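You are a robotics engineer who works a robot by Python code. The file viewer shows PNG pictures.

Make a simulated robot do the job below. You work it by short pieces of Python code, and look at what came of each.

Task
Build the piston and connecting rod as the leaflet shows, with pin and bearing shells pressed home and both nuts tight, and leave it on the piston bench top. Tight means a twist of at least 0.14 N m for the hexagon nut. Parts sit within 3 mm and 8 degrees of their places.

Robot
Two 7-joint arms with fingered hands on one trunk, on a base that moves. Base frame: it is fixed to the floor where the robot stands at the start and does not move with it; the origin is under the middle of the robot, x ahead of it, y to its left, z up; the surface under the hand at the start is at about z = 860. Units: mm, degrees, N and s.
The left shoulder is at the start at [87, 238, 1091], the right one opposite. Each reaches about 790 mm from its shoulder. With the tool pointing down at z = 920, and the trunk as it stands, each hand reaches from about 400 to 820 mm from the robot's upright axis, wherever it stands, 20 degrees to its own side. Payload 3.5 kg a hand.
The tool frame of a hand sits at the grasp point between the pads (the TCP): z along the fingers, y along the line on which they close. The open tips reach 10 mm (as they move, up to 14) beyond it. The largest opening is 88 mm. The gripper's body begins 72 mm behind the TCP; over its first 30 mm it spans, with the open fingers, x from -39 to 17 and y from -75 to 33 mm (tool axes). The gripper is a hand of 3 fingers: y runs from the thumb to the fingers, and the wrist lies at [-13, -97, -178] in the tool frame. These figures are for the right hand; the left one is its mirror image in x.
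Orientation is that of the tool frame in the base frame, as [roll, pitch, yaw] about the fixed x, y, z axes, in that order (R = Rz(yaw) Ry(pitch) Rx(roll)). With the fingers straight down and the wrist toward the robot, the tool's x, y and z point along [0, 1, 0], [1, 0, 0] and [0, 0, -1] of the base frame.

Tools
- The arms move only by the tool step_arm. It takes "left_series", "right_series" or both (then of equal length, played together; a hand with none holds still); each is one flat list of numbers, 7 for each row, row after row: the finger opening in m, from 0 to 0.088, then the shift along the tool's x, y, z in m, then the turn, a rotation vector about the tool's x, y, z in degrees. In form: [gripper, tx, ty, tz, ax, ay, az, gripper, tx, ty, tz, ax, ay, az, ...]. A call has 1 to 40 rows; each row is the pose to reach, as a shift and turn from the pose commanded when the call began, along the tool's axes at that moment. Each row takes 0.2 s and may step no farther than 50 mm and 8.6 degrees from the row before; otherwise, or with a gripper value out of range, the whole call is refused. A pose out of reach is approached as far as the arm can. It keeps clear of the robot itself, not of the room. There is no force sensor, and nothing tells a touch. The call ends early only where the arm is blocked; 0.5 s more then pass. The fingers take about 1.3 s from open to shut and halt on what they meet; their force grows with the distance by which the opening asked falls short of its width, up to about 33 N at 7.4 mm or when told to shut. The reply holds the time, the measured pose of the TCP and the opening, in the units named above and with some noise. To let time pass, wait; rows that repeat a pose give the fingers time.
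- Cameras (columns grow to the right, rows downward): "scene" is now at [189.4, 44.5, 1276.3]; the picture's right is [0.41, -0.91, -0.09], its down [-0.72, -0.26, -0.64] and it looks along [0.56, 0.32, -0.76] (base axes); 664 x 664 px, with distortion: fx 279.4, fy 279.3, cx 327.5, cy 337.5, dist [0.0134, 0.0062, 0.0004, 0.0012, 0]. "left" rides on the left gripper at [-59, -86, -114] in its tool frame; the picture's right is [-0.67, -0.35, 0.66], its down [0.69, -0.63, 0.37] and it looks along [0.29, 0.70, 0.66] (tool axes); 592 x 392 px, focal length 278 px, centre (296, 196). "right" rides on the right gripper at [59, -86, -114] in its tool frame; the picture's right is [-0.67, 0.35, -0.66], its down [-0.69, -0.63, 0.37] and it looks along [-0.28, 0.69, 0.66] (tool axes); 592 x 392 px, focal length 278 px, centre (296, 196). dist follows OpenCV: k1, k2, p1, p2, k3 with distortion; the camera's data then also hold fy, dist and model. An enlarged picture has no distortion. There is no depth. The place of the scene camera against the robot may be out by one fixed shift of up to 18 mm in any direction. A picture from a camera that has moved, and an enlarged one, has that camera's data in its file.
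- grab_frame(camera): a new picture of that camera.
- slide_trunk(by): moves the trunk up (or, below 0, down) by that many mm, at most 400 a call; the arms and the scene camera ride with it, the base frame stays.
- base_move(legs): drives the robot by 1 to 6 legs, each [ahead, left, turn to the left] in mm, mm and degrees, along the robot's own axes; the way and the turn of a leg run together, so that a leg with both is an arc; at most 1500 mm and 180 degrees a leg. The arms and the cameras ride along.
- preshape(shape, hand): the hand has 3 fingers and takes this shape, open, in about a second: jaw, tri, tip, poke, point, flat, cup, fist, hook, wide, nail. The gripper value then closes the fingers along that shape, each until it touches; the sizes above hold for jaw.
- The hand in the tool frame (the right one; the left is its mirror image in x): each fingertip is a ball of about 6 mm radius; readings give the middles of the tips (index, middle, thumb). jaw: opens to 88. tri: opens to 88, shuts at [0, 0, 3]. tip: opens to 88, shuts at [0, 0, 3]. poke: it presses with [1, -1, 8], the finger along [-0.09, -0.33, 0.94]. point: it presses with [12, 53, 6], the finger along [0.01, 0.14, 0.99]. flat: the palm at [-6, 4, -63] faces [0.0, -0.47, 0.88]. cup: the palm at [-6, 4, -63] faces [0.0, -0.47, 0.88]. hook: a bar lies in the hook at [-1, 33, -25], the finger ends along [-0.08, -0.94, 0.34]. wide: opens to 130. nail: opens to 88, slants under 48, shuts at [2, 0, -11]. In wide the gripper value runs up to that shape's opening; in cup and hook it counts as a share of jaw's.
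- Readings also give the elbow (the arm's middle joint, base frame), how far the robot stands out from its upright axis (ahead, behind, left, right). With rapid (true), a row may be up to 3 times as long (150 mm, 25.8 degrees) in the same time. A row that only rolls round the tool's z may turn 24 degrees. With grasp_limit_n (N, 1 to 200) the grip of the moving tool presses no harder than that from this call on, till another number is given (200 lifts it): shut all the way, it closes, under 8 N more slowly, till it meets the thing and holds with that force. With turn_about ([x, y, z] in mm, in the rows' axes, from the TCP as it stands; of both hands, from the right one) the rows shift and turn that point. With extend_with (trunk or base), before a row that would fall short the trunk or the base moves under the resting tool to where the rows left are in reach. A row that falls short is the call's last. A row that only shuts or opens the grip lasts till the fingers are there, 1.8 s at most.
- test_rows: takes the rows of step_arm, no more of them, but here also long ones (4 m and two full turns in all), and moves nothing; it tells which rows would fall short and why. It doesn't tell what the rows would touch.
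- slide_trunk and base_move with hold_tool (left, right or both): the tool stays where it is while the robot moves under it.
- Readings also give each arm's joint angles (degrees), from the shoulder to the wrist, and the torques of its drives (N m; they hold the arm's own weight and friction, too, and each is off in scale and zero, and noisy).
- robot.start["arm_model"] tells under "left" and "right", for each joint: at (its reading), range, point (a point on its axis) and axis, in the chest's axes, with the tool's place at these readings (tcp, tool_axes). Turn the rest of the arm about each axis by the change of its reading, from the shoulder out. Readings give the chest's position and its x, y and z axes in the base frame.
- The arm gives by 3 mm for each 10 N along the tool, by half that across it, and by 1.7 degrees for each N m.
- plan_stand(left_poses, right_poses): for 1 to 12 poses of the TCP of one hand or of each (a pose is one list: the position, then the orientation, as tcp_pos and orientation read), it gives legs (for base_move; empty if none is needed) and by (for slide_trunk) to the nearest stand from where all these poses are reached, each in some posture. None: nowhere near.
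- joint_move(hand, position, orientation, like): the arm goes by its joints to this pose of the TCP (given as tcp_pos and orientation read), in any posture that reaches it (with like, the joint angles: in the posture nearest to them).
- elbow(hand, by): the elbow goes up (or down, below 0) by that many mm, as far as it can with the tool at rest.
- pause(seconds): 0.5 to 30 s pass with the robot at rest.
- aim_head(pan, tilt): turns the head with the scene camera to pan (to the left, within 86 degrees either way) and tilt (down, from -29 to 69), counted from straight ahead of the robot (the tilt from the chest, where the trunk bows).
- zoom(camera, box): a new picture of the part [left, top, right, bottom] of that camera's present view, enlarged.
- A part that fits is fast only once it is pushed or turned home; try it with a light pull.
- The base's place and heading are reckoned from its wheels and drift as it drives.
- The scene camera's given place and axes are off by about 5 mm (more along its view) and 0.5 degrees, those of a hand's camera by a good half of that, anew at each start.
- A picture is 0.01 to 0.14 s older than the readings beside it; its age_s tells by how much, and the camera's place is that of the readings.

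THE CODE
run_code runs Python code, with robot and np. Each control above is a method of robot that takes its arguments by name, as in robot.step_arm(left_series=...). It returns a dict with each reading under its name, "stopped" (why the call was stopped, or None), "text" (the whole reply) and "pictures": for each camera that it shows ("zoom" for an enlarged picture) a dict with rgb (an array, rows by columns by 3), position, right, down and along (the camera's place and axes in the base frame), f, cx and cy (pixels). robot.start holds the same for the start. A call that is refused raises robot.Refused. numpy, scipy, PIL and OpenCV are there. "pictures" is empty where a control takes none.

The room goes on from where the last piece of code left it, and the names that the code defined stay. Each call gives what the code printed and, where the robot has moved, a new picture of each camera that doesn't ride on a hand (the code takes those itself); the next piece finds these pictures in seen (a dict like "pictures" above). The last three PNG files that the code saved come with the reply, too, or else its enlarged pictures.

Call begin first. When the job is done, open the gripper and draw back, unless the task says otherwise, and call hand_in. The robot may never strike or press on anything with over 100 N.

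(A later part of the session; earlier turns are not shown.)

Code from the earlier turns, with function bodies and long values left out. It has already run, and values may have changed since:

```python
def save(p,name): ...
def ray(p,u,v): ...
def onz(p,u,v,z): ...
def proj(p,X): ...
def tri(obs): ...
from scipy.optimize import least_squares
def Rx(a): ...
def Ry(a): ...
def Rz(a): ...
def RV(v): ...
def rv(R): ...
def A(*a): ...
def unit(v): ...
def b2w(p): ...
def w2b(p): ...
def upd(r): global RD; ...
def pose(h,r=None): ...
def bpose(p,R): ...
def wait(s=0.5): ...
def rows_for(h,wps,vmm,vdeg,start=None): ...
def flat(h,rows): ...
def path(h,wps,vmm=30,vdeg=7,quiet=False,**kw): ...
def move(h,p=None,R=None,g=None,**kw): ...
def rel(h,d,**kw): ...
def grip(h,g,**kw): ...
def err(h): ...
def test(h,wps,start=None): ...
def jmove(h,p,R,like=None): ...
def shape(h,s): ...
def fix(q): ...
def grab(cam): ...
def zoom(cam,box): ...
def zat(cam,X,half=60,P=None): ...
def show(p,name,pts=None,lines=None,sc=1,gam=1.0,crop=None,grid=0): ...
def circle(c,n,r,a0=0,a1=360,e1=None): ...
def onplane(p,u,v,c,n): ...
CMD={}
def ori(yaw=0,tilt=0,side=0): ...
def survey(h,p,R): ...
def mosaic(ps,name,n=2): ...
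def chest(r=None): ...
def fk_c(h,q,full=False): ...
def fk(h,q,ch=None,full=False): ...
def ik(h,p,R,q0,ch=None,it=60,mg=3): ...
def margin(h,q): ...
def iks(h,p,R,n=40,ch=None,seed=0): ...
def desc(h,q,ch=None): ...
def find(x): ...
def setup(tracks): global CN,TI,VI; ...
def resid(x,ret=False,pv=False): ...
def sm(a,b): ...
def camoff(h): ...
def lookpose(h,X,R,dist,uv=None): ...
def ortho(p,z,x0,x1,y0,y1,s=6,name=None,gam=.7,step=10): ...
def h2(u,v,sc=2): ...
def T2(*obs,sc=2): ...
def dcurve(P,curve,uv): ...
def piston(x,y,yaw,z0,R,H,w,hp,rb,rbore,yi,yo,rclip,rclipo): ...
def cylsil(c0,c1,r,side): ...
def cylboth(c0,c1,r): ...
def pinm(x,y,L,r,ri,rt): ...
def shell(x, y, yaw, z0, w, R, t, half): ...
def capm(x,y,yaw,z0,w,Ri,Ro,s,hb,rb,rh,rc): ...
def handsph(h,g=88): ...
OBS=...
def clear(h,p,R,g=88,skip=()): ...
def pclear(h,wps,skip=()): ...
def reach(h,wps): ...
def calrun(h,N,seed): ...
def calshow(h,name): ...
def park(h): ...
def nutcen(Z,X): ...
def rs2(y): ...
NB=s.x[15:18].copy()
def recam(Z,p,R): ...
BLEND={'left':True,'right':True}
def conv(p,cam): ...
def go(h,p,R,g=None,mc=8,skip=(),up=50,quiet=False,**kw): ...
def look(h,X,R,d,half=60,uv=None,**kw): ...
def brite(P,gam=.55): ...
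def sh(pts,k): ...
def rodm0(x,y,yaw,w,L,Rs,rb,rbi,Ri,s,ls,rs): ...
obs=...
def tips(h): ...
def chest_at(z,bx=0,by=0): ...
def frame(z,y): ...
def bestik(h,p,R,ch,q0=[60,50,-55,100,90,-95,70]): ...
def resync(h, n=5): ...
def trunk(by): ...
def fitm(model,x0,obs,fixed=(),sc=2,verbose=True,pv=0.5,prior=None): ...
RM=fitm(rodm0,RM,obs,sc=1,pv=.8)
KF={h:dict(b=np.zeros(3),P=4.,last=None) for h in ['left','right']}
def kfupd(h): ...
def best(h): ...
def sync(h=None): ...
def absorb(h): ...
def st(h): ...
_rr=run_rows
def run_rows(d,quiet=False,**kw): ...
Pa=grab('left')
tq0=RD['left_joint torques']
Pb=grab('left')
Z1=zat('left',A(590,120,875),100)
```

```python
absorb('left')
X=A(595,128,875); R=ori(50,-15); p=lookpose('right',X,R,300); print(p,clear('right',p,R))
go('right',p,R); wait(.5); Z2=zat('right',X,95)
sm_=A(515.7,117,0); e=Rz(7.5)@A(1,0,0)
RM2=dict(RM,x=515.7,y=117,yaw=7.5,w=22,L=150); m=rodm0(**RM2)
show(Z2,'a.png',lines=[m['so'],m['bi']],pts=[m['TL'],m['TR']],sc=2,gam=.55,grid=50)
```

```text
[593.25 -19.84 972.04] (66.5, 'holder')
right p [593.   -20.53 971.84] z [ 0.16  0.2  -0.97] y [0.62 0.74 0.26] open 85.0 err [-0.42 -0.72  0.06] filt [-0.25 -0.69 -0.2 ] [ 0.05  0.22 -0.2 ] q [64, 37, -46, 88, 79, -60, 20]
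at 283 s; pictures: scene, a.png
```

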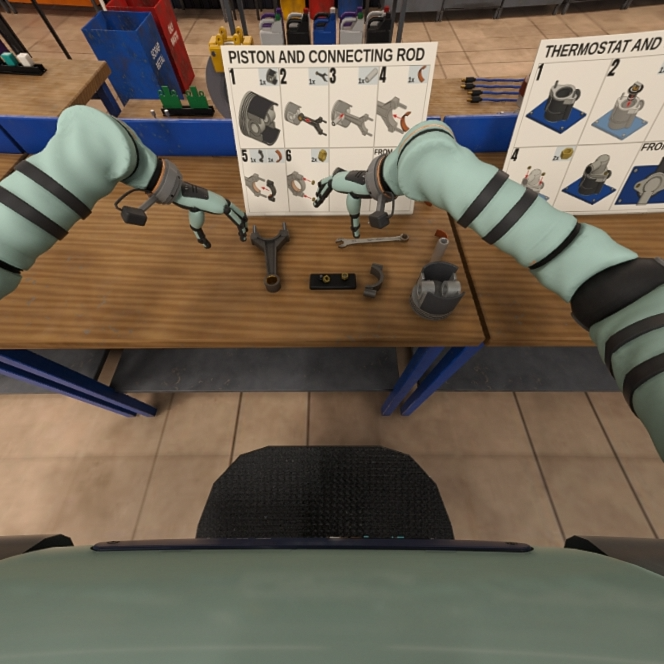

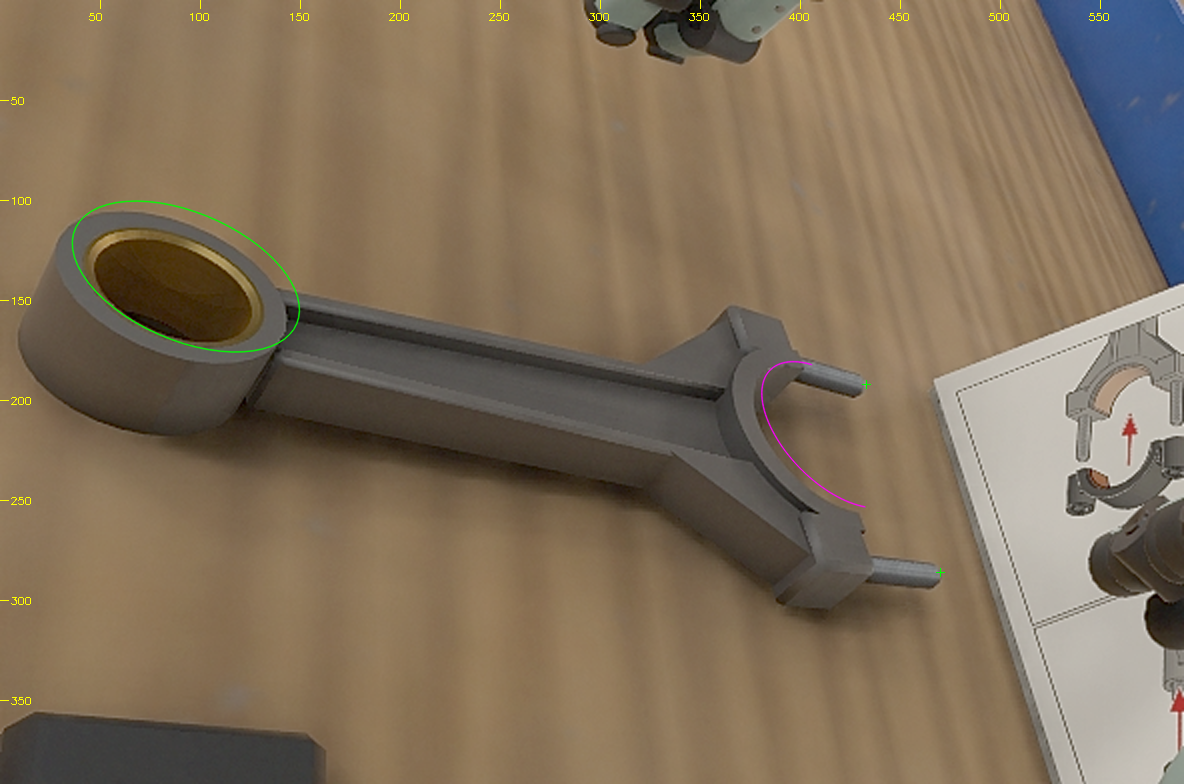

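```python
def rodm(x,y,z,yaw,pitch=0,roll=0,R0=np.eye(3),w=22.,L=149.7):
    # origin small-end centre; local x along rod, z along pin
    R=Rz(yaw)@Ry(pitch)@Rx(roll)@R0; e,t,up=R.T; c=A(x,y,z); B=c+L*e; d={}
    for n,sg in (('t',1),('b',-1)):
        o=sg*w/2*up
        d['so'+n]=circle(c+o,up,16.4); d['sb'+n]=circle(c+o,up,13.0); d['si'+n]=circle(c+o-sg*up,up,11.3)
        d['bi'+n]=circle(B+o,up,25,-90,90,-e); d['bo'+n]=circle(B+o,up,31.3,-55,55,-e); d['biL'+n]=B+o+25*t; d['biR'+n]=B+o-25*t
    for k,sg in (('L',1),('R',-1)):
        b0=B+sg*36*t; d['S'+k]=cylboth(b0,b0+35*e,3.7); d['T'+k]=b0+35*e; d['F'+k]=b0
    d['c']=c; d['B']=B; d['R']=R
    return d
o1=[(Z1,'sot',[(795,228),(900,134),(955,185),(845,280)]),(Z1,'sbt',[(811,222),(893,149),(937,190),(852,263)]),(Z1,'sob',[(994,240),(900,325)])]
o2=[(Z2,'sot',[(56,255),(120,212),(286,320),(220,363)]),(Z2,'sbt',[(84,258),(140,227),(262,308),(210,345)]),(Z2,'sob',[(19,340),(160,435)]),(Z2,'TL',[(862,387)]),(Z2,'TR',[(937,576)]),(Z2,'biRt',[(861,513)]),(Z2,'bit',[(754,400),(800,487)])]
x0=dict(x=515,y=117,z=871,yaw=7.5)
fitm(rodm,x0,o1+o2,pv=0); fitm(rodm,x0,o2,pv=0); fitm(rodm,x0,o1,pv=0,fixed=['yaw'])
# check on the fixed nut with both cameras
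for h in ['left','right']:
    Z=zat(h,NB,33); c,_=nutcen(Z,NB)
    if c is not None:
        o,d=ray(Z,*c); print(h,'ray misses nut by',o+d*((NB-o)@d)-NB, d)
print(RD['robot x, y, heading'],chest())
```

```text
x=515.00(0.08), y=115.78(0.08), z=868.90(0.09), yaw=7.61(0.06)
rms [('sot', 0.64), ('sbt', 0.53), ('sob', 0.74), ('sot', 0.81), ('sbt', 0.92), ('sob', 0.75), ('TL', 0.82), ('TR', 0.94), ('biRt', 0.63), ('bit', 0.82)] views []
x=514.10(0.07), y=113.96(0.20), z=870.52(0.19), yaw=7.77(0.05)
rms [('sot', 0.29), ('sbt', 0.53), ('sob', 0.26), ('TL', 0.43), ('TR', 0.54), ('biRt', 0.19), ('bit', 1.1)] views []
x=515.83(0.11), y=115.29(0.41), z=868.38(0.55)
rms [('sot', 0.08), ('sbt', 0.15), ('sob', 0.09)] views []
left ray misses nut by [-0.03 -0.24  0.33] [ 0.12 -0.81 -0.57]
right ray misses nut by [-0.89 -0.86 -0.55] [ 0.23  0.35 -0.91]
[-18.8, 229.9, 10.4] (array([   8.7 ,    3.08, 1174.3 ]), array([[ 0.99,  0.  ,  0.12],
       [-0.  ,  1.  ,  0.  ],
       [-0.12, -0.  ,  0.99]]))
at 283 s; pictures: 604_zoom.png, 606_zoom.png
```

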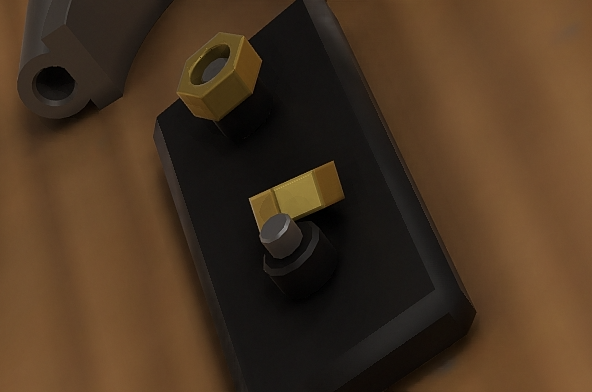

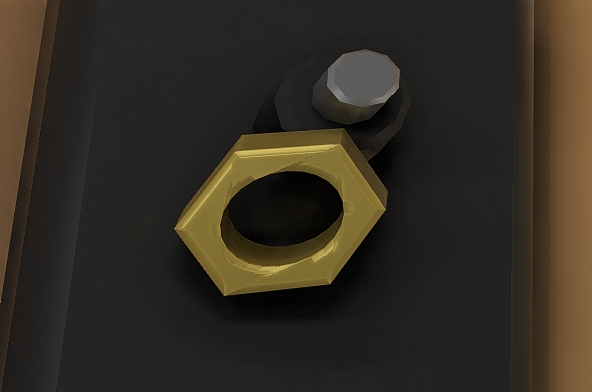

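```python
def goto(h,p,R=None,n=2,tol=.4,**kw):
    # go, then correct by the filtered reading
    p=np.array(p,float); go(h,p-KF[h]['b'],R,quiet=True,**kw)
    for i in range(n):
        wait(.5); e=p-best(h)[0]
        if np.linalg.norm(e)<tol: break
        rel(h,e,quiet=True)
    st(h)
e=Rz(7.7)@A(1,0,0); G=A(515,115.5,870.5)+84.5*e
goto('left',G+[0,0,30],ori(-90+7.7),g=50,skip=('rod',))
goto('left',G,skip=('rod','table'),vmm=10); print(tips('left').ravel())
ims=[]
def obsv(X,half=45): 
    ims.append(brite(zat('right',X,half),.6)); print(best('left')[0],RD['left_opening'],tips('left').ravel(),RD['left_joint torques'])
grip('left',0,quiet=True,grasp_limit_n=200); wait(.5); obsv(G+[15,0,5],60)
for i in range(3):
    rel('left',[0,0,3],quiet=True); wait(.5); obsv(G+[15,0,5],60)
mosaic(ims,'a.png')
```

```text
left p [598.97 127.18 900.5 ] z [-0.01 -0.   -1.  ] y [ 0.14 -0.99  0.  ] open 49.9 err [ 1.7   1.25 -0.61] filt [ 1.23  0.54 -0.61] [-0.04  0.3   0.1 ] q [65, 35, -42, 59, 116, -87, -32]
left p [598.59 126.91 870.63] z [-0.01 -0.   -1.  ] y [ 0.14 -0.99  0.  ] open 49.9 err [-0.26  0.14  0.65] filt [ 0.06 -0.04  0.37] [-0.04  0.3   0.1 ] q [64, 32, -42, 56, 114, -85, -36]
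[ -4.6  30.1   4.1  10.1  31.1   2.5   0.1 -30.5   1.4]
[598.43 126.94 870.59] 18.1 [ -4.   13.8   3.1   9.1  17.    2.7   0.1 -16.3   2.1] [14.42, 5.59, 4.68, 3.27, 0.19, 0.45, 0.21]
[598.03 127.22 872.13] 17.9 [ -4.   13.8   3.1   9.1  17.    2.7   0.1 -16.3   2.1] [15.8, 5.15, 5.8, 3.9, 0.67, 0.63, 0.22]
[598.51 126.62 874.87] 17.9 [ -4.   13.8   3.1   9.1  17.    2.7   0.1 -16.3   2.1] [16.37, 5.16, 5.91, 4.03, 0.66, 0.63, 0.21]
[598.34 126.56 878.03] 17.9 [ -4.   13.8   3.1   9.1  17.    2.7   0.1 -16.3   2.1] [16.41, 5.4, 6.29, 3.78, 0.72, 0.66, 0.2]
at 296 s; pictures: scene, a.png
```

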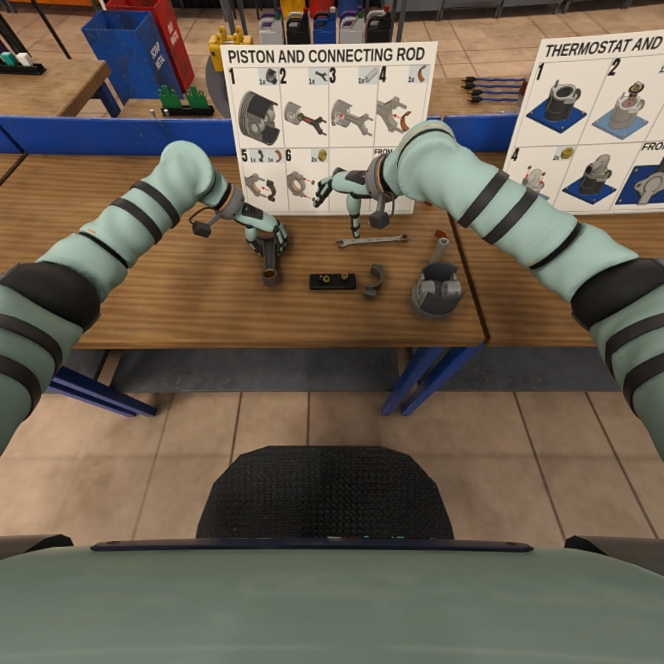

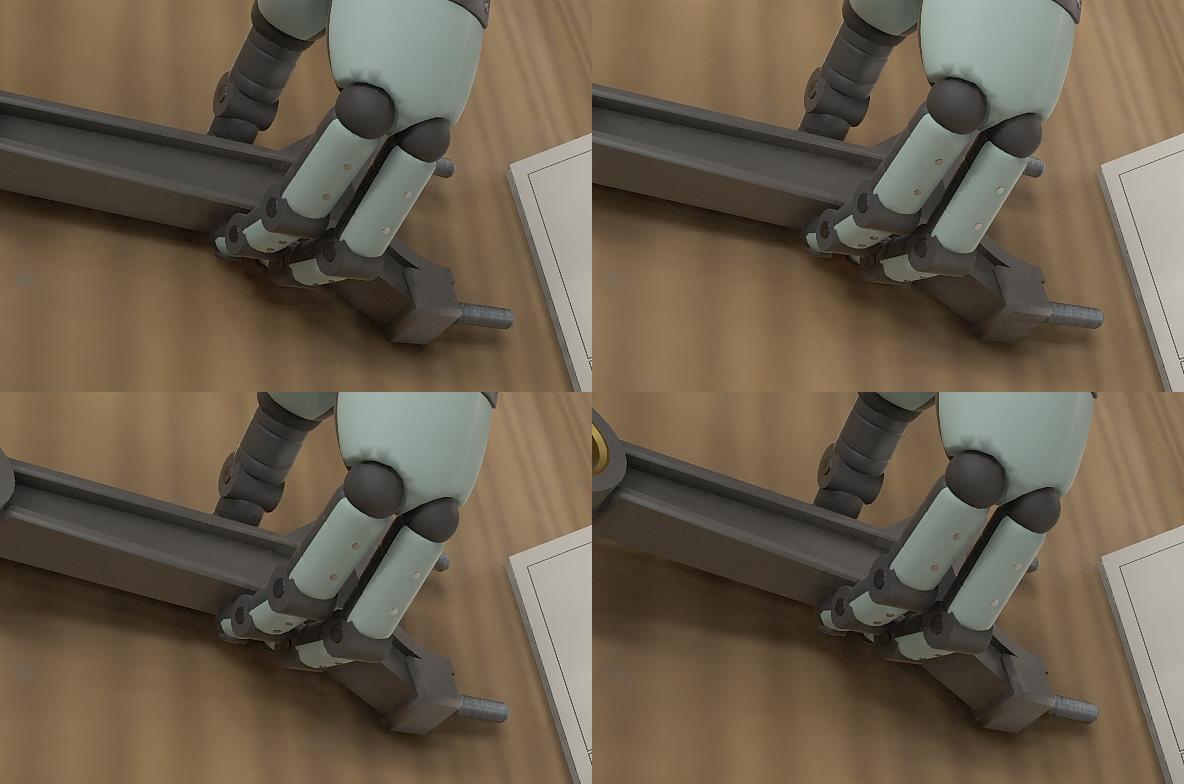

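```python
go('right',A(520,-150,1020),ori(30,-5))
rel('left',[0,0,-3],quiet=True)
z=CMD['left'][0][2]
w=[(A(572,165,z),ori(-40),None),(A(545,167,z),ori(0),None),(A(528,145,z),ori(30),None)]
print(test('left',w)[:80])
path('left',w[:1],vmm=6,vdeg=3); print(RD['left_opening'],tips('left').ravel()); P1=grab('left')
if RD['left_opening']>12:
    path('left',w[1:],vmm=6,vdeg=3); print(RD['left_opening'],tips('left').ravel()); P2=grab('left')
    mosaic([brite(P1,.7),brite(P2,.7)],'a.png')
```

```text
right p [ 520.37 -150.88 1019.33] z [ 0.07  0.04 -1.  ] y [0.86 0.5  0.08] open 85.0 err [ 0.74 -0.78 -0.7 ] filt [ 0.37 -0.88 -0.67] [ 0.06  0.5  -0.1 ] q [62, 62, -42, 115, 85, -81, 56]
every row is in reach
left fingertips at the last pose, as now bent (base frame)
left p [572.41 164.78 877.08] z [-0.01 -0.   -1.  ] y [ 0.77 -0.64 -0.  ] open 17.8 err [ 0.66 -0.17  1.35] filt [ 0.41 -0.22  0.83] [-0.18  0.41 -0.  ] q [54, 49, -47, 90, 82, -65, 22]
17.8 [ -4.   13.8   3.1   9.1  17.    2.7   1.  -16.4   1.7]
left p [528.51 143.95 877.58] z [-0. -0. -1.] y [ 0.86  0.5  -0.  ] open 16.9 err [ 0.53 -1.25  1.45] filt [ 0.51 -1.05  1.33] [-0.05  0.09  0.2 ] q [52, 34, -48, 102, 66, -129, 132]
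16.9 [ -4.5  14.7   3.    9.9  16.3   3.   -0.5 -18.    1.6]
at 307 s; pictures: scene, a.png
```

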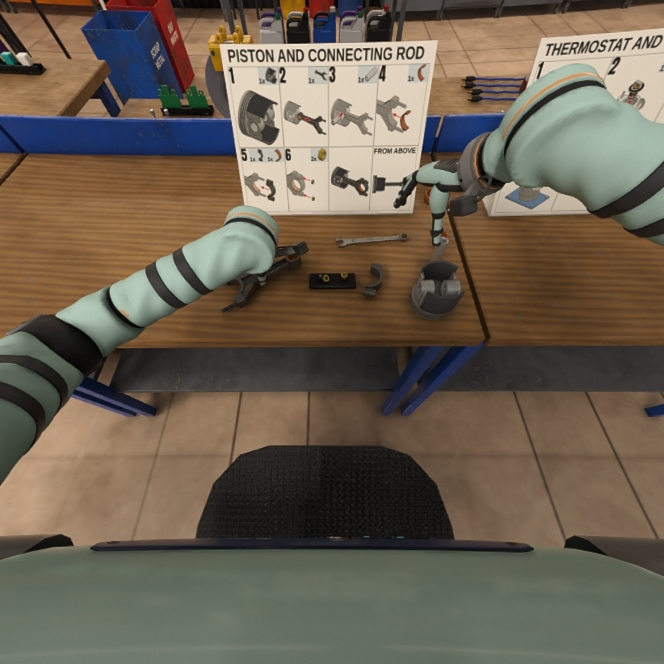

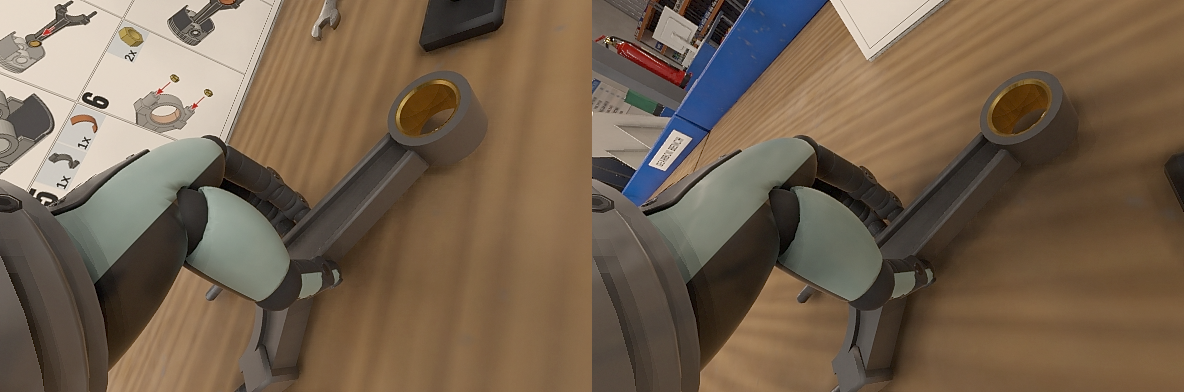

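```python
rel('left',[0,0,-6.5],vmm=2); grip('left',50); rel('left',[0,0,70],vmm=20)
OBS['rod']=('box',430,590,50,240,882)
go('left',A(480,400,1030),ori(-20,5),g=88)
RR=[]
for R,d in [(ori(30,15),270),(ori(60,0),290)]:
    RR.append(look('right',A(520,160,870),R,d,100))
RP=dict(x=568,y=70,z=869,yaw=120); m=rodm(**RP)
for k in range(2): show(RR[k],'ab'[k]+'.png',lines=[m['sot'],m['bit']],pts=[m['TL'],m['TR']],sc=2,gam=.55,grid=50)
```

```text
left p [528.71 145.16 871.53] z [-0.  0. -1.] y [0.86 0.5  0.  ] open 17.2 err [0.92 1.43 2.25] filt [0.71 0.16 1.78] [0.09 0.05 0.2 ] q [52, 34, -48, 102, 64, -128, 131]
left p [528.32 145.84 870.98] z [-0. -0. -1.] y [ 0.86  0.5  -0.  ] open 52.8 err [-0.3   1.95  0.35] filt [0.32 0.84 1.23] [-0.05  0.09  0.2 ] q [52, 34, -49, 102, 64, -127, 131]
left p [527.72 146.   940.51] z [-0. -0. -1.] y [ 0.86  0.5  -0.  ] open 49.1 err [-0.66  1.11  0.45] filt [-0.28  1.    0.75] [-0.14  0.04  0.2 ] q [57, 35, -44, 106, 81, -143, 140]
left p [ 481.24  400.63 1030.63] z [-0.08  0.03 -1.  ] y [ 0.94 -0.34 -0.09] open 88.1 err [1.62 0.54 0.6 ] filt [1.24 0.63 0.63] [0.13 0.06 0.3 ] q [29, 68, 4, 105, 108, -106, 36]
at 319 s; pictures: scene, a.png, b.png
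```

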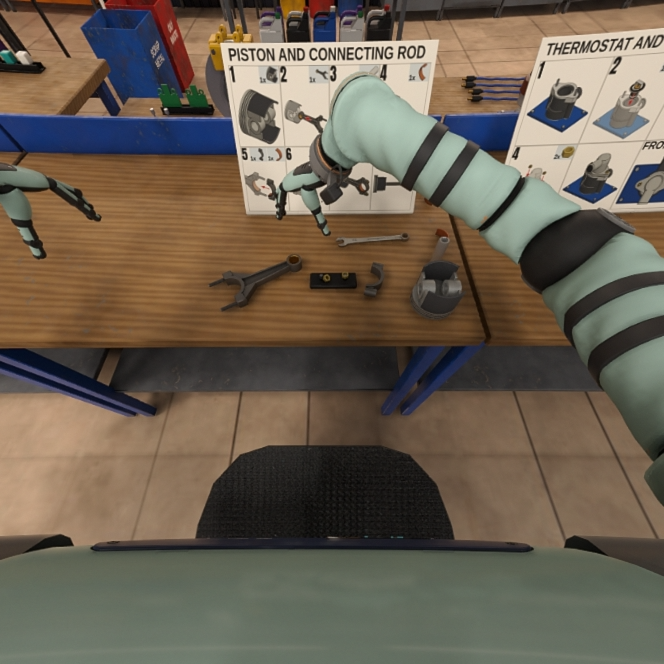

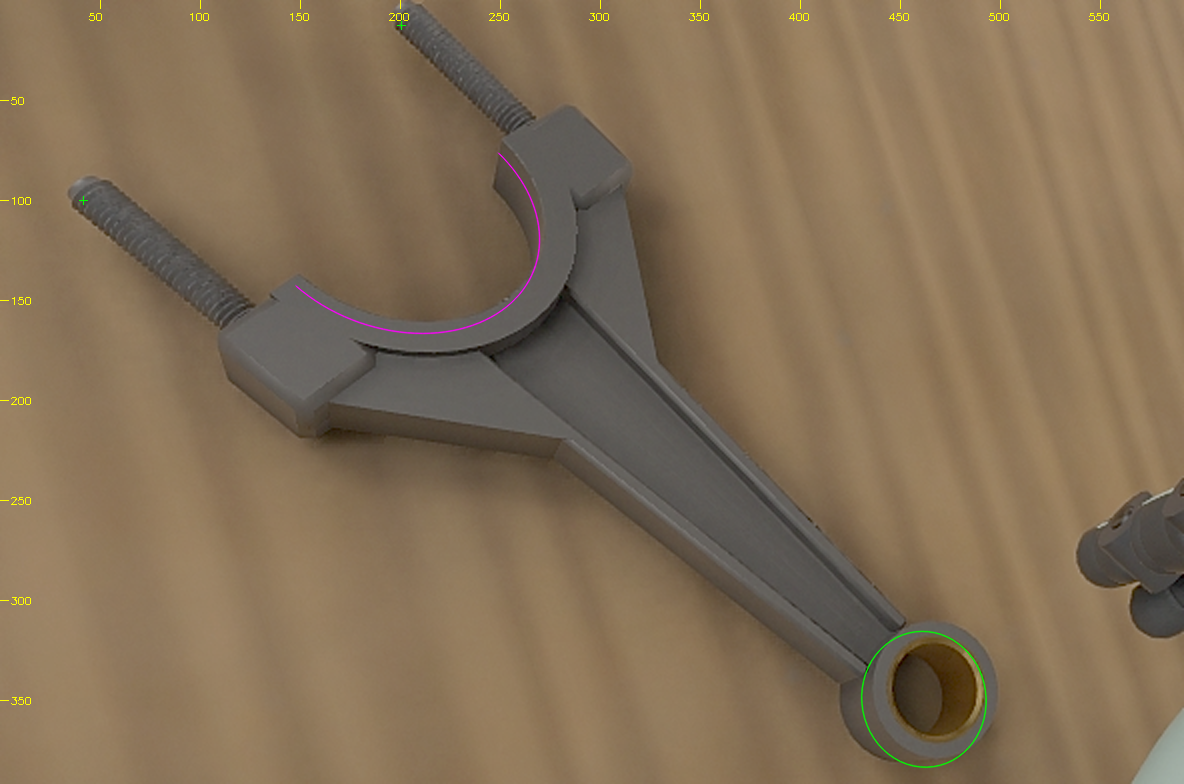

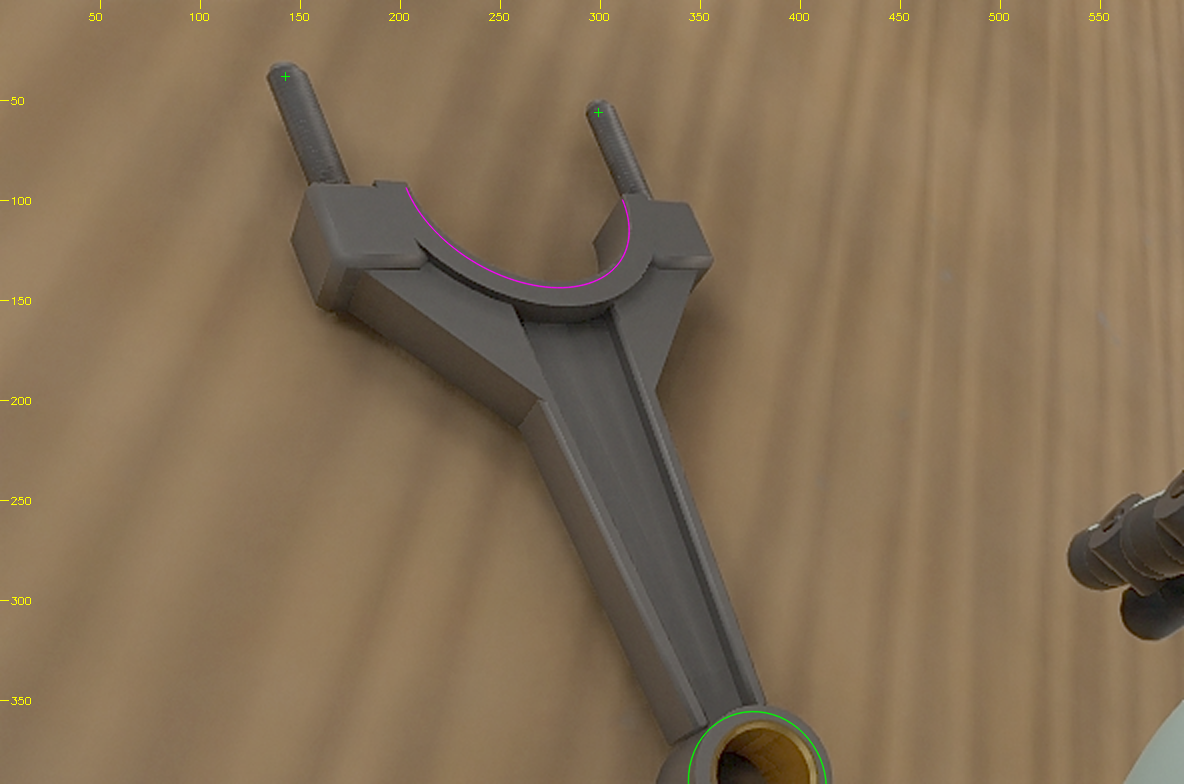

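```python
a,b=RR
o=[(a,'sot',[(874,690),(933,621),(998,693),(940,756)]),(a,'sbt',[(886,690),(935,636),(986,692),(937,742)]),(a,'sob',[(841,700)]),(a,'biLt',[(300,274)]),(a,'biRt',[(502,140)]),(a,'biRb',[(493,187)]),(a,'bit',[(420,321),(543,225)]),(a,'SL',[(150,220),(122,246)]),(a,'SR',[(480,68),(460,86)]),
(b,'biLt',[(406,182)]),(b,'biRt',[(622,193)]),(b,'biRb',[(594,244)]),(b,'bit',[(560,283),(470,254)]),(b,'sot',[(760,704),(829,760)]),(b,'SL',[(290,130),(327,130)]),(b,'SR',[(605,160),(635,160)])]
RP=fitm(rodm,RP,o); m=rodm(**RP)
e=m['R'][:,0]; t=m['R'][:,1]; c=m['c']
G=c+140.5*e; G[2]=c[2]+1.5; Rg=ori(RP['yaw']-90); print(G,Rg[:,0],e)
def arc(G,Rg,c,ax,ths): return [(c+RV(ax*th)@(G-c),RV(ax*th)@Rg,None) for th in ths]
ax=np.cross(e,[0,0,1.])
w=[(G+[0,0,60],Rg,None),(G,Rg,None)]+arc(G,Rg,c,ax,range(15,91,15))
print(test('right',w)); print(w[-1])
q=RD['right_joint angles']
for p,R,_ in w:
    q,ok=ik('right',p,R,q); print(ok,desc('right',q),clear('right',p,R,100,skip=('rod',)))
```

```text
x=569.58(0.40), y=71.48(0.37), z=871.36(0.65), yaw=120.55(0.03)
rms [('sot', 0.14), ('sbt', 0.27), ('sob', 0.36), ('biLt', 0.04), ('biRt', 0.16), ('biRb', 0.35), ('bit', 0.28), ('SL', 0.48), ('SR', 0.92), ('biLt', 0.23), ('biRt', 0.21), ('biRb', 0.58), ('bit', 0.19), ('sot', 0.14), ('SL', 0.55), ('SR', 0.14)] views [[-0.5, -0.0, -1.4], [0.5, 0.0, 1.4]]
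[498.16 192.48 872.86] [-0.51  0.86  0.  ] [-0.51  0.86  0.  ]
every row is in reach
right fingertips at the last pose, as now bent (base frame): [[563.0, 435.0, 1016.0], [564.0, 437.0, 1002.0], [491.0, 369.0, 1012.0]]
(array([ 570.34,   70.19, 1011.86]), array([[ 0.  ,  0.86, -0.51],
       [-0.  ,  0.51,  0.86],
       [ 1.  ,  0.  ,  0.  ]]), None)
True q [82, 2, -63, 70, 64, -85, 76] mg 25 elbow [341, -143, 1093] wrist [421, 132, 1111] (61.9, 'table')
True q [77, 0, -67, 65, 57, -76, 74] mg 23 elbow [329, -140, 1066] wrist [421, 132, 1051] (1.9, 'table')
True q [74, 7, -61, 72, 64, -70, 71] mg 30 elbow [338, -177, 1063] wrist [447, 89, 1078] (35.9, 'table')
True q [71, 12, -54, 75, 74, -63, 64] mg 35 elbow [340, -211, 1055] wrist [475, 40, 1091] (67.8, 'table')
True q [67, 16, -47, 74, 87, -57, 54] mg 39 elbow [335, -237, 1044] wrist [504, -9, 1089] (95.3, 'table')
True q [63, 17, -40, 71, 104, -56, 42] mg 40 elbow [326, -252, 1028] wrist [532, -57, 1072] (102.5, 'holder')
True q [59, 15, -31, 63, 121, -60, 31] mg 38 elbow [316, -252, 1012] wrist [557, -98, 1041] (90.9, 'holder')
True q [58, 12, -23, 51, 137, -69, 24] mg 27 elbow [311, -241, 1004] wrist [577, -132, 999] (65.9, 'piston')
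at 319 s; pictures: scene
```

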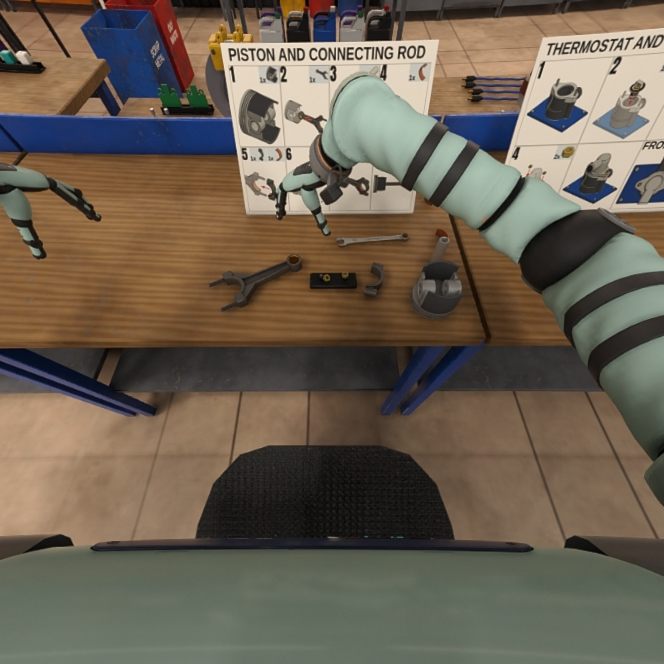

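```python
p=lookpose('left',G+[0,0,20],ori(-70,-15),330); print(p); go('left',p,ori(-70,-15))
shape('right','wide'); G[2]=872.3
goto('right',G+[0,0,45],Rg,g=104,skip=('rod',))
print(tips('right').ravel())
goto('right',G,skip=('rod','table'),vmm=8)
print(tips('right').ravel())
mosaic([brite(zat('left',G,50),.6),brite(zat('right',G,130),.6)],'a.png')
```

```text
[ 538.02  359.13 1013.34]
left p [ 538.69  360.03 1014.07] z [ 0.09 -0.24 -0.97] y [ 0.33 -0.91  0.26] open 88.1 err [0.54 0.97 0.76] filt [0.67 0.91 0.74] [-0.03  0.09 -0.3 ] q [44, 51, 5, 73, 134, -118, -20]
right p [498.5  192.68 917.3 ] z [-0. -0. -1.] y [ 0.86  0.51 -0.01] open 103.9 err [-0.83  1.48 -0.7 ] filt [-1.36  1.17 -0.7 ] [-0.24  0.21  0.25] q [79, 1, -62, 70, 61, -85, 75]
[  4.2  56.8  -1.5  -9.   57.9  -0.4   0.4 -57.9  -3.9]
right p [498.18 192.22 872.57] z [-0. -0. -1.] y [ 0.86  0.51 -0.01] open 103.9 err [-0.91  0.06  0.15] filt [-0.85  0.45 -0.28] [-0.15  0.26  0.15] q [75, 0, -65, 66, 56, -79, 73]
[  4.2  56.8  -1.5  -9.   57.9  -0.4   0.4 -57.9  -3.9]
at 329 s; pictures: scene, a.png
```

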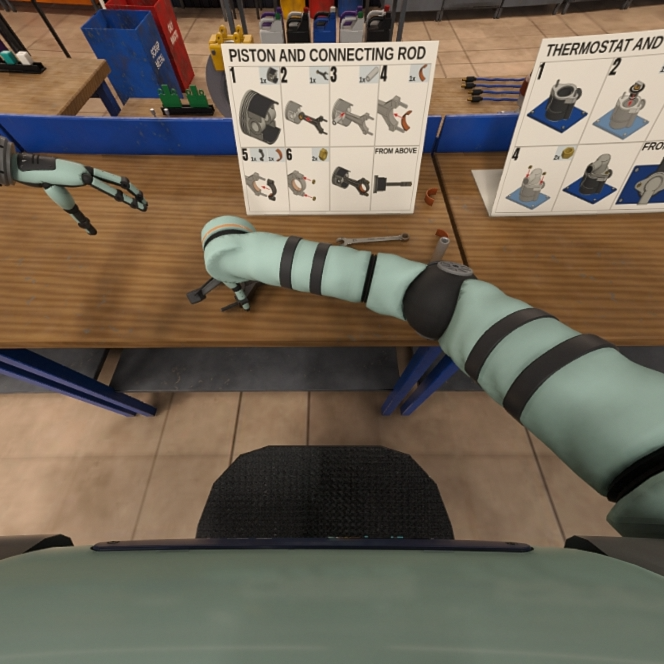

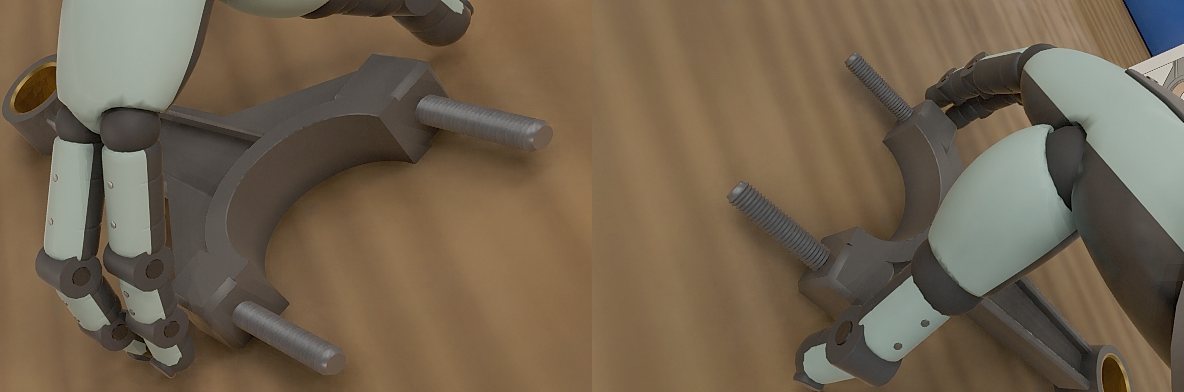

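```python
grip('right',70,quiet=True); wait(.5); print(RD['right_opening'],tips('right').ravel(),RD['right_joint torques'])
ims=[brite(zat('left',G,50),.6),brite(zat('right',G,130),.6)]
G0,R0_=CMD['right']; piv=c-16.4*e; piv[2]=859.5
path('right',arc(G0,R0_,piv,ax,[2,4,6,8]),vmm=5); wait(1); print(RD['right_opening'],tips('right').ravel(),RD['right_joint torques'])
ims+=[brite(zat('left',best('right')[0],50),.6),brite(zat('right',best('right')[0],130),.6)]
mosaic(ims,'a.png')
```

```text
82.2 [  5.9  49.1   2.1  -8.8  43.1   4.   -0.3 -49.    0.4] [10.17, 0.37, 3.35, 2.25, 0.33, 0.25, -0.13]
right p [500.52 189.04 894.33] z [-0.08  0.12 -0.99] y [ 0.86  0.5  -0.01] open 64.7 err [ 0.38 -0.02 -0.71] filt [-0.23  0.18 -0.08] [ 0.06  0.49 -0.29] q [74, 4, -60, 71, 60, -76, 72]
71.8 [  4.9  40.6   4.3  -8.5  40.1   3.4  -0.9 -40.5   2.7] [12.81, 0.95, 4.99, 2.75, -0.18, 0.28, 0.02]
at 333 s; pictures: scene, a.png
```

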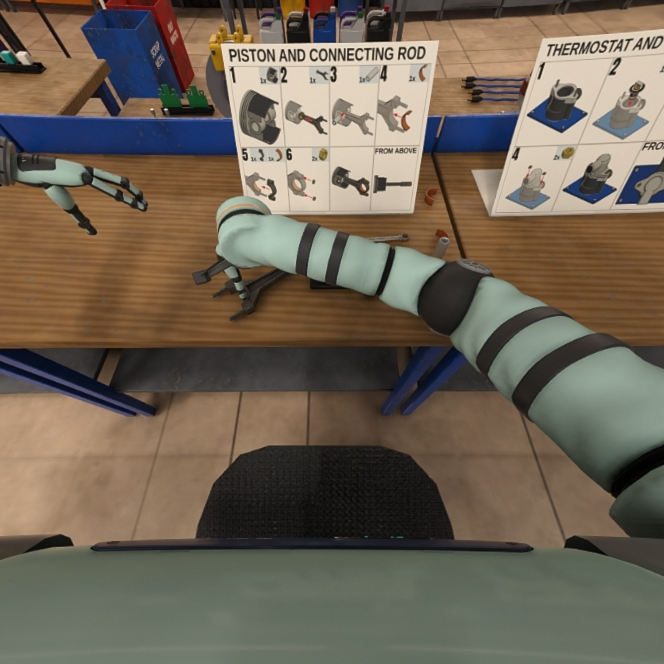

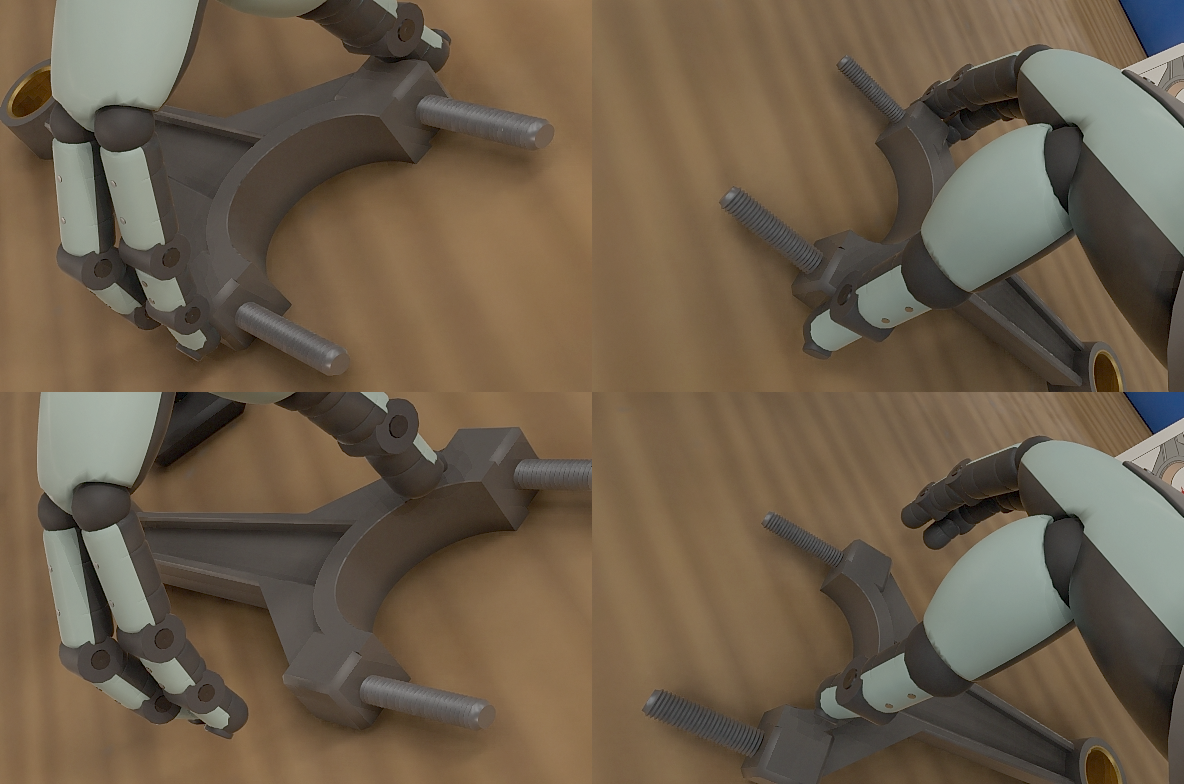

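```python
rel('right',[0,0,70],vmm=15); shape('right','jaw')
OBS['rod']=('box',420,590,40,240,882)
RR=[look('right',A(510,150,870),ori(30,12),270,100)]
RR.append(zat('left',A(510,150,870),85))
RP2=dict(RP,x=RP['x']-5,y=RP['y'],z=870,yaw=126); m=rodm(**RP2)
for k in range(2): show(RR[k],'ab'[k]+'.png',lines=[m['sot'],m['bit']],pts=[m['TL'],m['TR']],sc=2,gam=.55,grid=50)
```

```text
right p [500.63 189.21 963.88] z [-0.08  0.12 -0.99] y [ 0.86  0.51 -0.01] open 71.8 err [-0.04  0.46 -0.81] filt [-0.11  0.35 -0.53] [-0.03  0.44 -0.19] q [80, 6, -57, 75, 68, -85, 76]
at 338 s; pictures: scene, a.png, b.png
```

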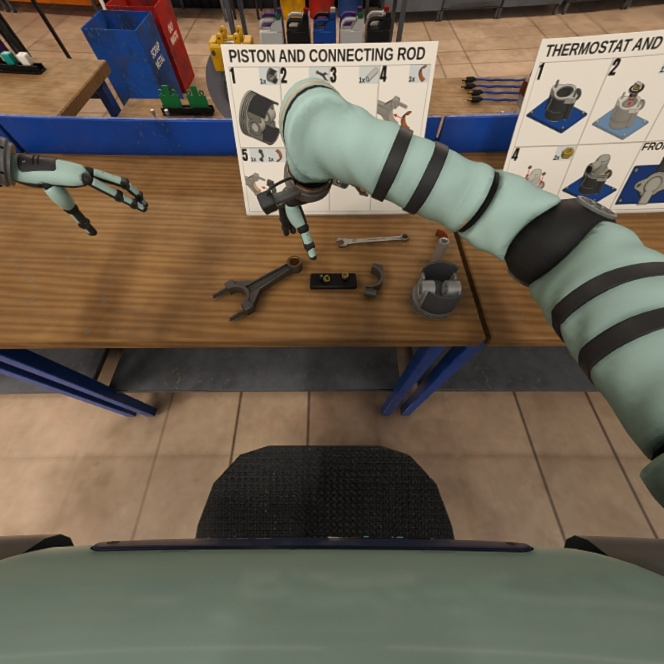

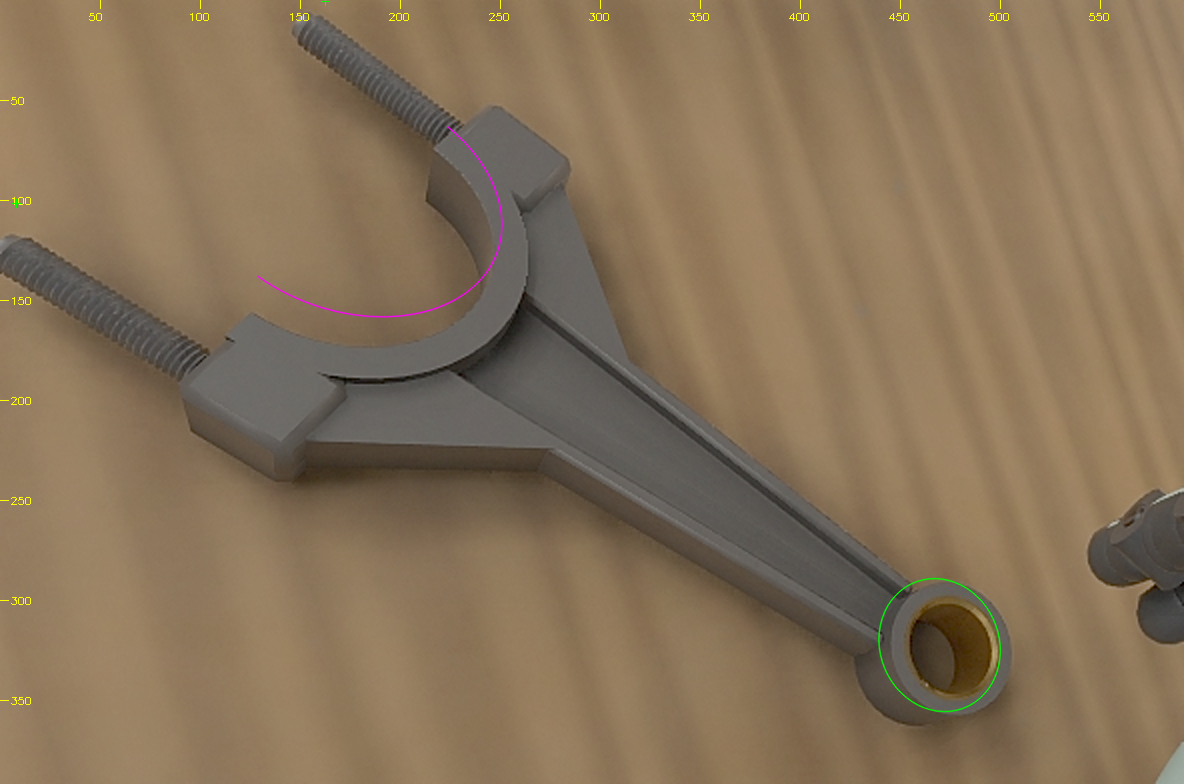

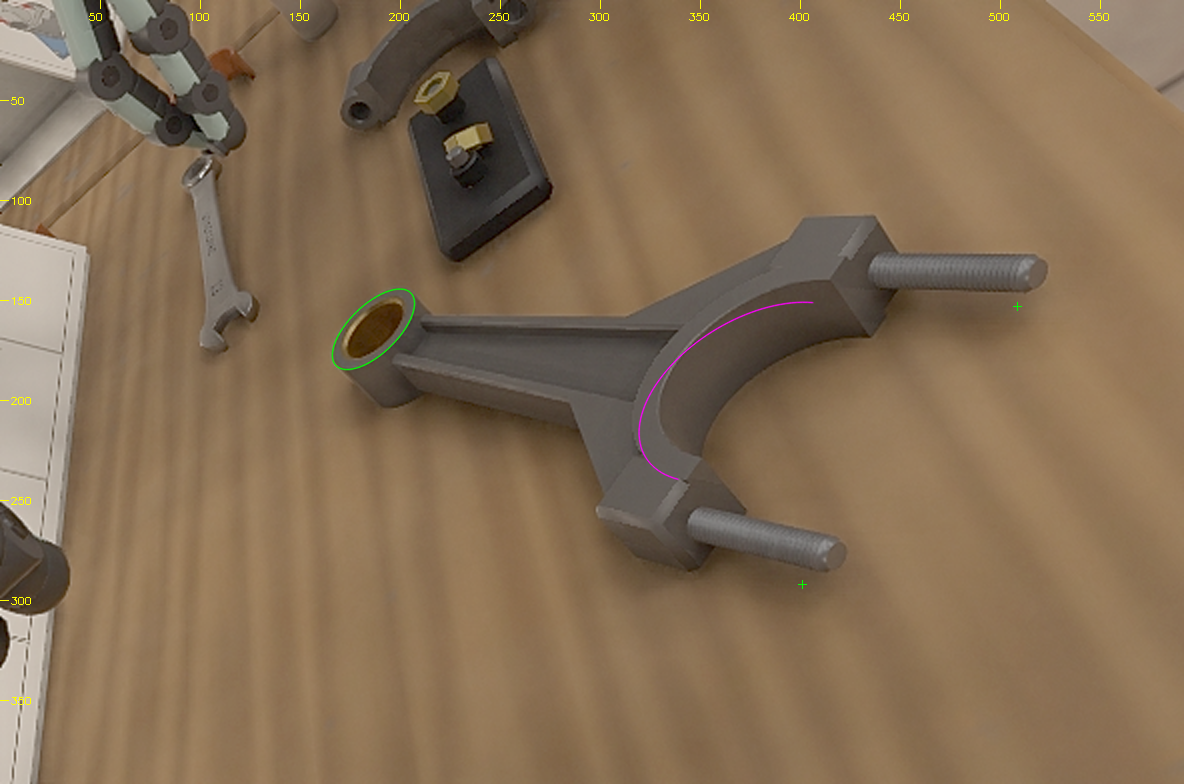

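```python
a,b=RR
o=[(a,'sot',[(889,645),(945,582),(1011,655),(955,715)]),(a,'sbt',[(902,645),(947,596),(999,652),(953,700)]),(a,'sob',[(855,665),(915,726)]),(a,'biLt',[(252,313)]),(a,'biRt',[(432,148)]),(a,'biRb',[(426,200)]),(a,'bit',[(370,347),(490,250)]),(a,'SL',[(120,294),(100,328)]),(a,'SR',[(390,70),(376,92)]),
(b,'biLt',[(828,279)]),(b,'biLb',[(871,335)]),(b,'biRt',[(700,457)]),(b,'bit',[(657,405),(740,306)]),(b,'sot',[(333,355),(400,289),(416,303)]),(b,'sob',[(392,408)]),(b,'TL',[(1035,273)]),(b,'TR',[(832,553)])]
RP=fitm(rodm,dict(RP2,L=150,w=22),o,pv=.8); RP=fitm(rodm,RP2,o,pv=.8); m=rodm(**RP)
e=m['R'][:,0]; t=m['R'][:,1]; c=m['c']
# crook positions
print([onz(a,*h2(*uv),RP['z']+8) for uv in [(553,449),(628,361)]],[(onz(a,*h2(*uv),RP['z']+8)-c)@m['R'] for uv in [(553,449),(628,361)]])
```

```text
x=565.59(0.71), y=70.60(0.69), z=870.32(0.65), yaw=128.61(0.03), L=149.80(0.22), w=21.07(0.16)
rms [('sot', 0.2), ('sbt', 0.21), ('sob', 0.14), ('biLt', 0.34), ('biRt', 0.31), ('biRb', 0.17), ('bit', 0.67), ('SL', 0.49), ('SR', 1.33), ('biLt', 0.01), ('biLb', 0.71), ('biRt', 0.3), ('bit', 0.37), ('sot', 0.17), ('sob', 0.2), ('TL', 0.16), ('TR', 0.48)] views [[-1.2, 1.0, -0.4], [1.2, -1.0, 0.4]]
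x=565.48(0.69), y=70.50(0.64), z=870.04(0.61), yaw=128.58(0.03)
rms [('sot', 0.17), ('sbt', 0.19), ('sob', 0.35), ('biLt', 0.46), ('biRt', 0.38), ('biRb', 0.28), ('bit', 0.75), ('SL', 0.51), ('SR', 1.36), ('biLt', 0.17), ('biLb', 0.7), ('biRt', 0.29), ('bit', 0.51), ('sot', 0.13), ('sob', 0.2), ('TL', 0.06), ('TR', 0.56)] views [[-1.2, 0.8, -0.5], [1.2, -0.8, 0.5]]
[array([495.86, 136.82, 878.04]), array([516.85, 153.33, 878.04])] [array([95.26, 13.06,  8.  ]), array([ 95.07, -13.64,   8.  ])]
at 338 s; pictures: none, as the robot has not moved
```

```python
G=c+A(1.2,-.8,0)+92.5*e; G[2]=871.3; Rg=ori(RP['yaw']-90)
goto('right',G+[0,0,30],Rg,g=52,skip=('rod',))
goto('right',G,skip=('rod','table'),vmm=8)
ims=[]
def obsv(X,half=45): 
    ims.append(brite(zat('left',X,half),.6)); print(best('right')[0],RD['right_opening'],tips('right').ravel(),RD['right_joint torques'])
grip('right',0,quiet=True); wait(.5); obsv(G+[0,0,5],62); Pg=grab('right')
for i in range(3):
    rel('right',[0,0,3],quiet=True); wait(.5); obsv(G+[0,0,5],62)
mosaic(ims+[brite(Pg,.6),brite(grab('right'),.6)],'a.png')
```

```text
right p [508.77 142.2  901.04] z [-0. -0. -1.] y [ 0.78  0.63 -0.  ] open 51.9 err [-0.73 -0.48 -0.91] filt [-0.25 -0.87 -0.37] [-0.05  0.22  0.12] q [72, 10, -60, 78, 62, -80, 62]
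right p [509.25 141.98 871.01] z [-0. -0. -1.] y [ 0.78  0.63 -0.  ] open 51.9 err [-0.05 -0.08 -0.76] filt [-0.59 -0.01 -0.15] [-0.05  0.22  0.12] q [70, 9, -62, 76, 59, -76, 60]
[509.48 141.91 870.72] 17.7 [  5.2  16.1   3.2  -7.5  15.3   2.9  -0.3 -16.8   2.2] [13.48, -0.2, 5.43, 3.75, 0.06, 0.5, 0.05]
[509.37 142.01 873.25] 17.7 [  5.2  16.1   3.2  -7.5  15.3   2.9  -0.3 -16.8   2.2] [15.25, 0.78, 6.66, 3.78, -0.33, 0.49, 0.07]
[509.41 141.96 876.42] 17.3 [  5.2  16.1   3.2  -7.5  15.3   2.9  -0.3 -16.8   2.2] [15.08, 0.7, 6.65, 3.88, -0.32, 0.59, 0.08]
[509.81 141.8  880.07] 17.2 [  5.2  16.1   3.2  -7.5  15.3   2.9   1.3 -17.2   2.1] [15.55, 0.97, 6.72, 3.96, -0.32, 0.56, 0.12]
at 351 s; pictures: scene, a.png
```

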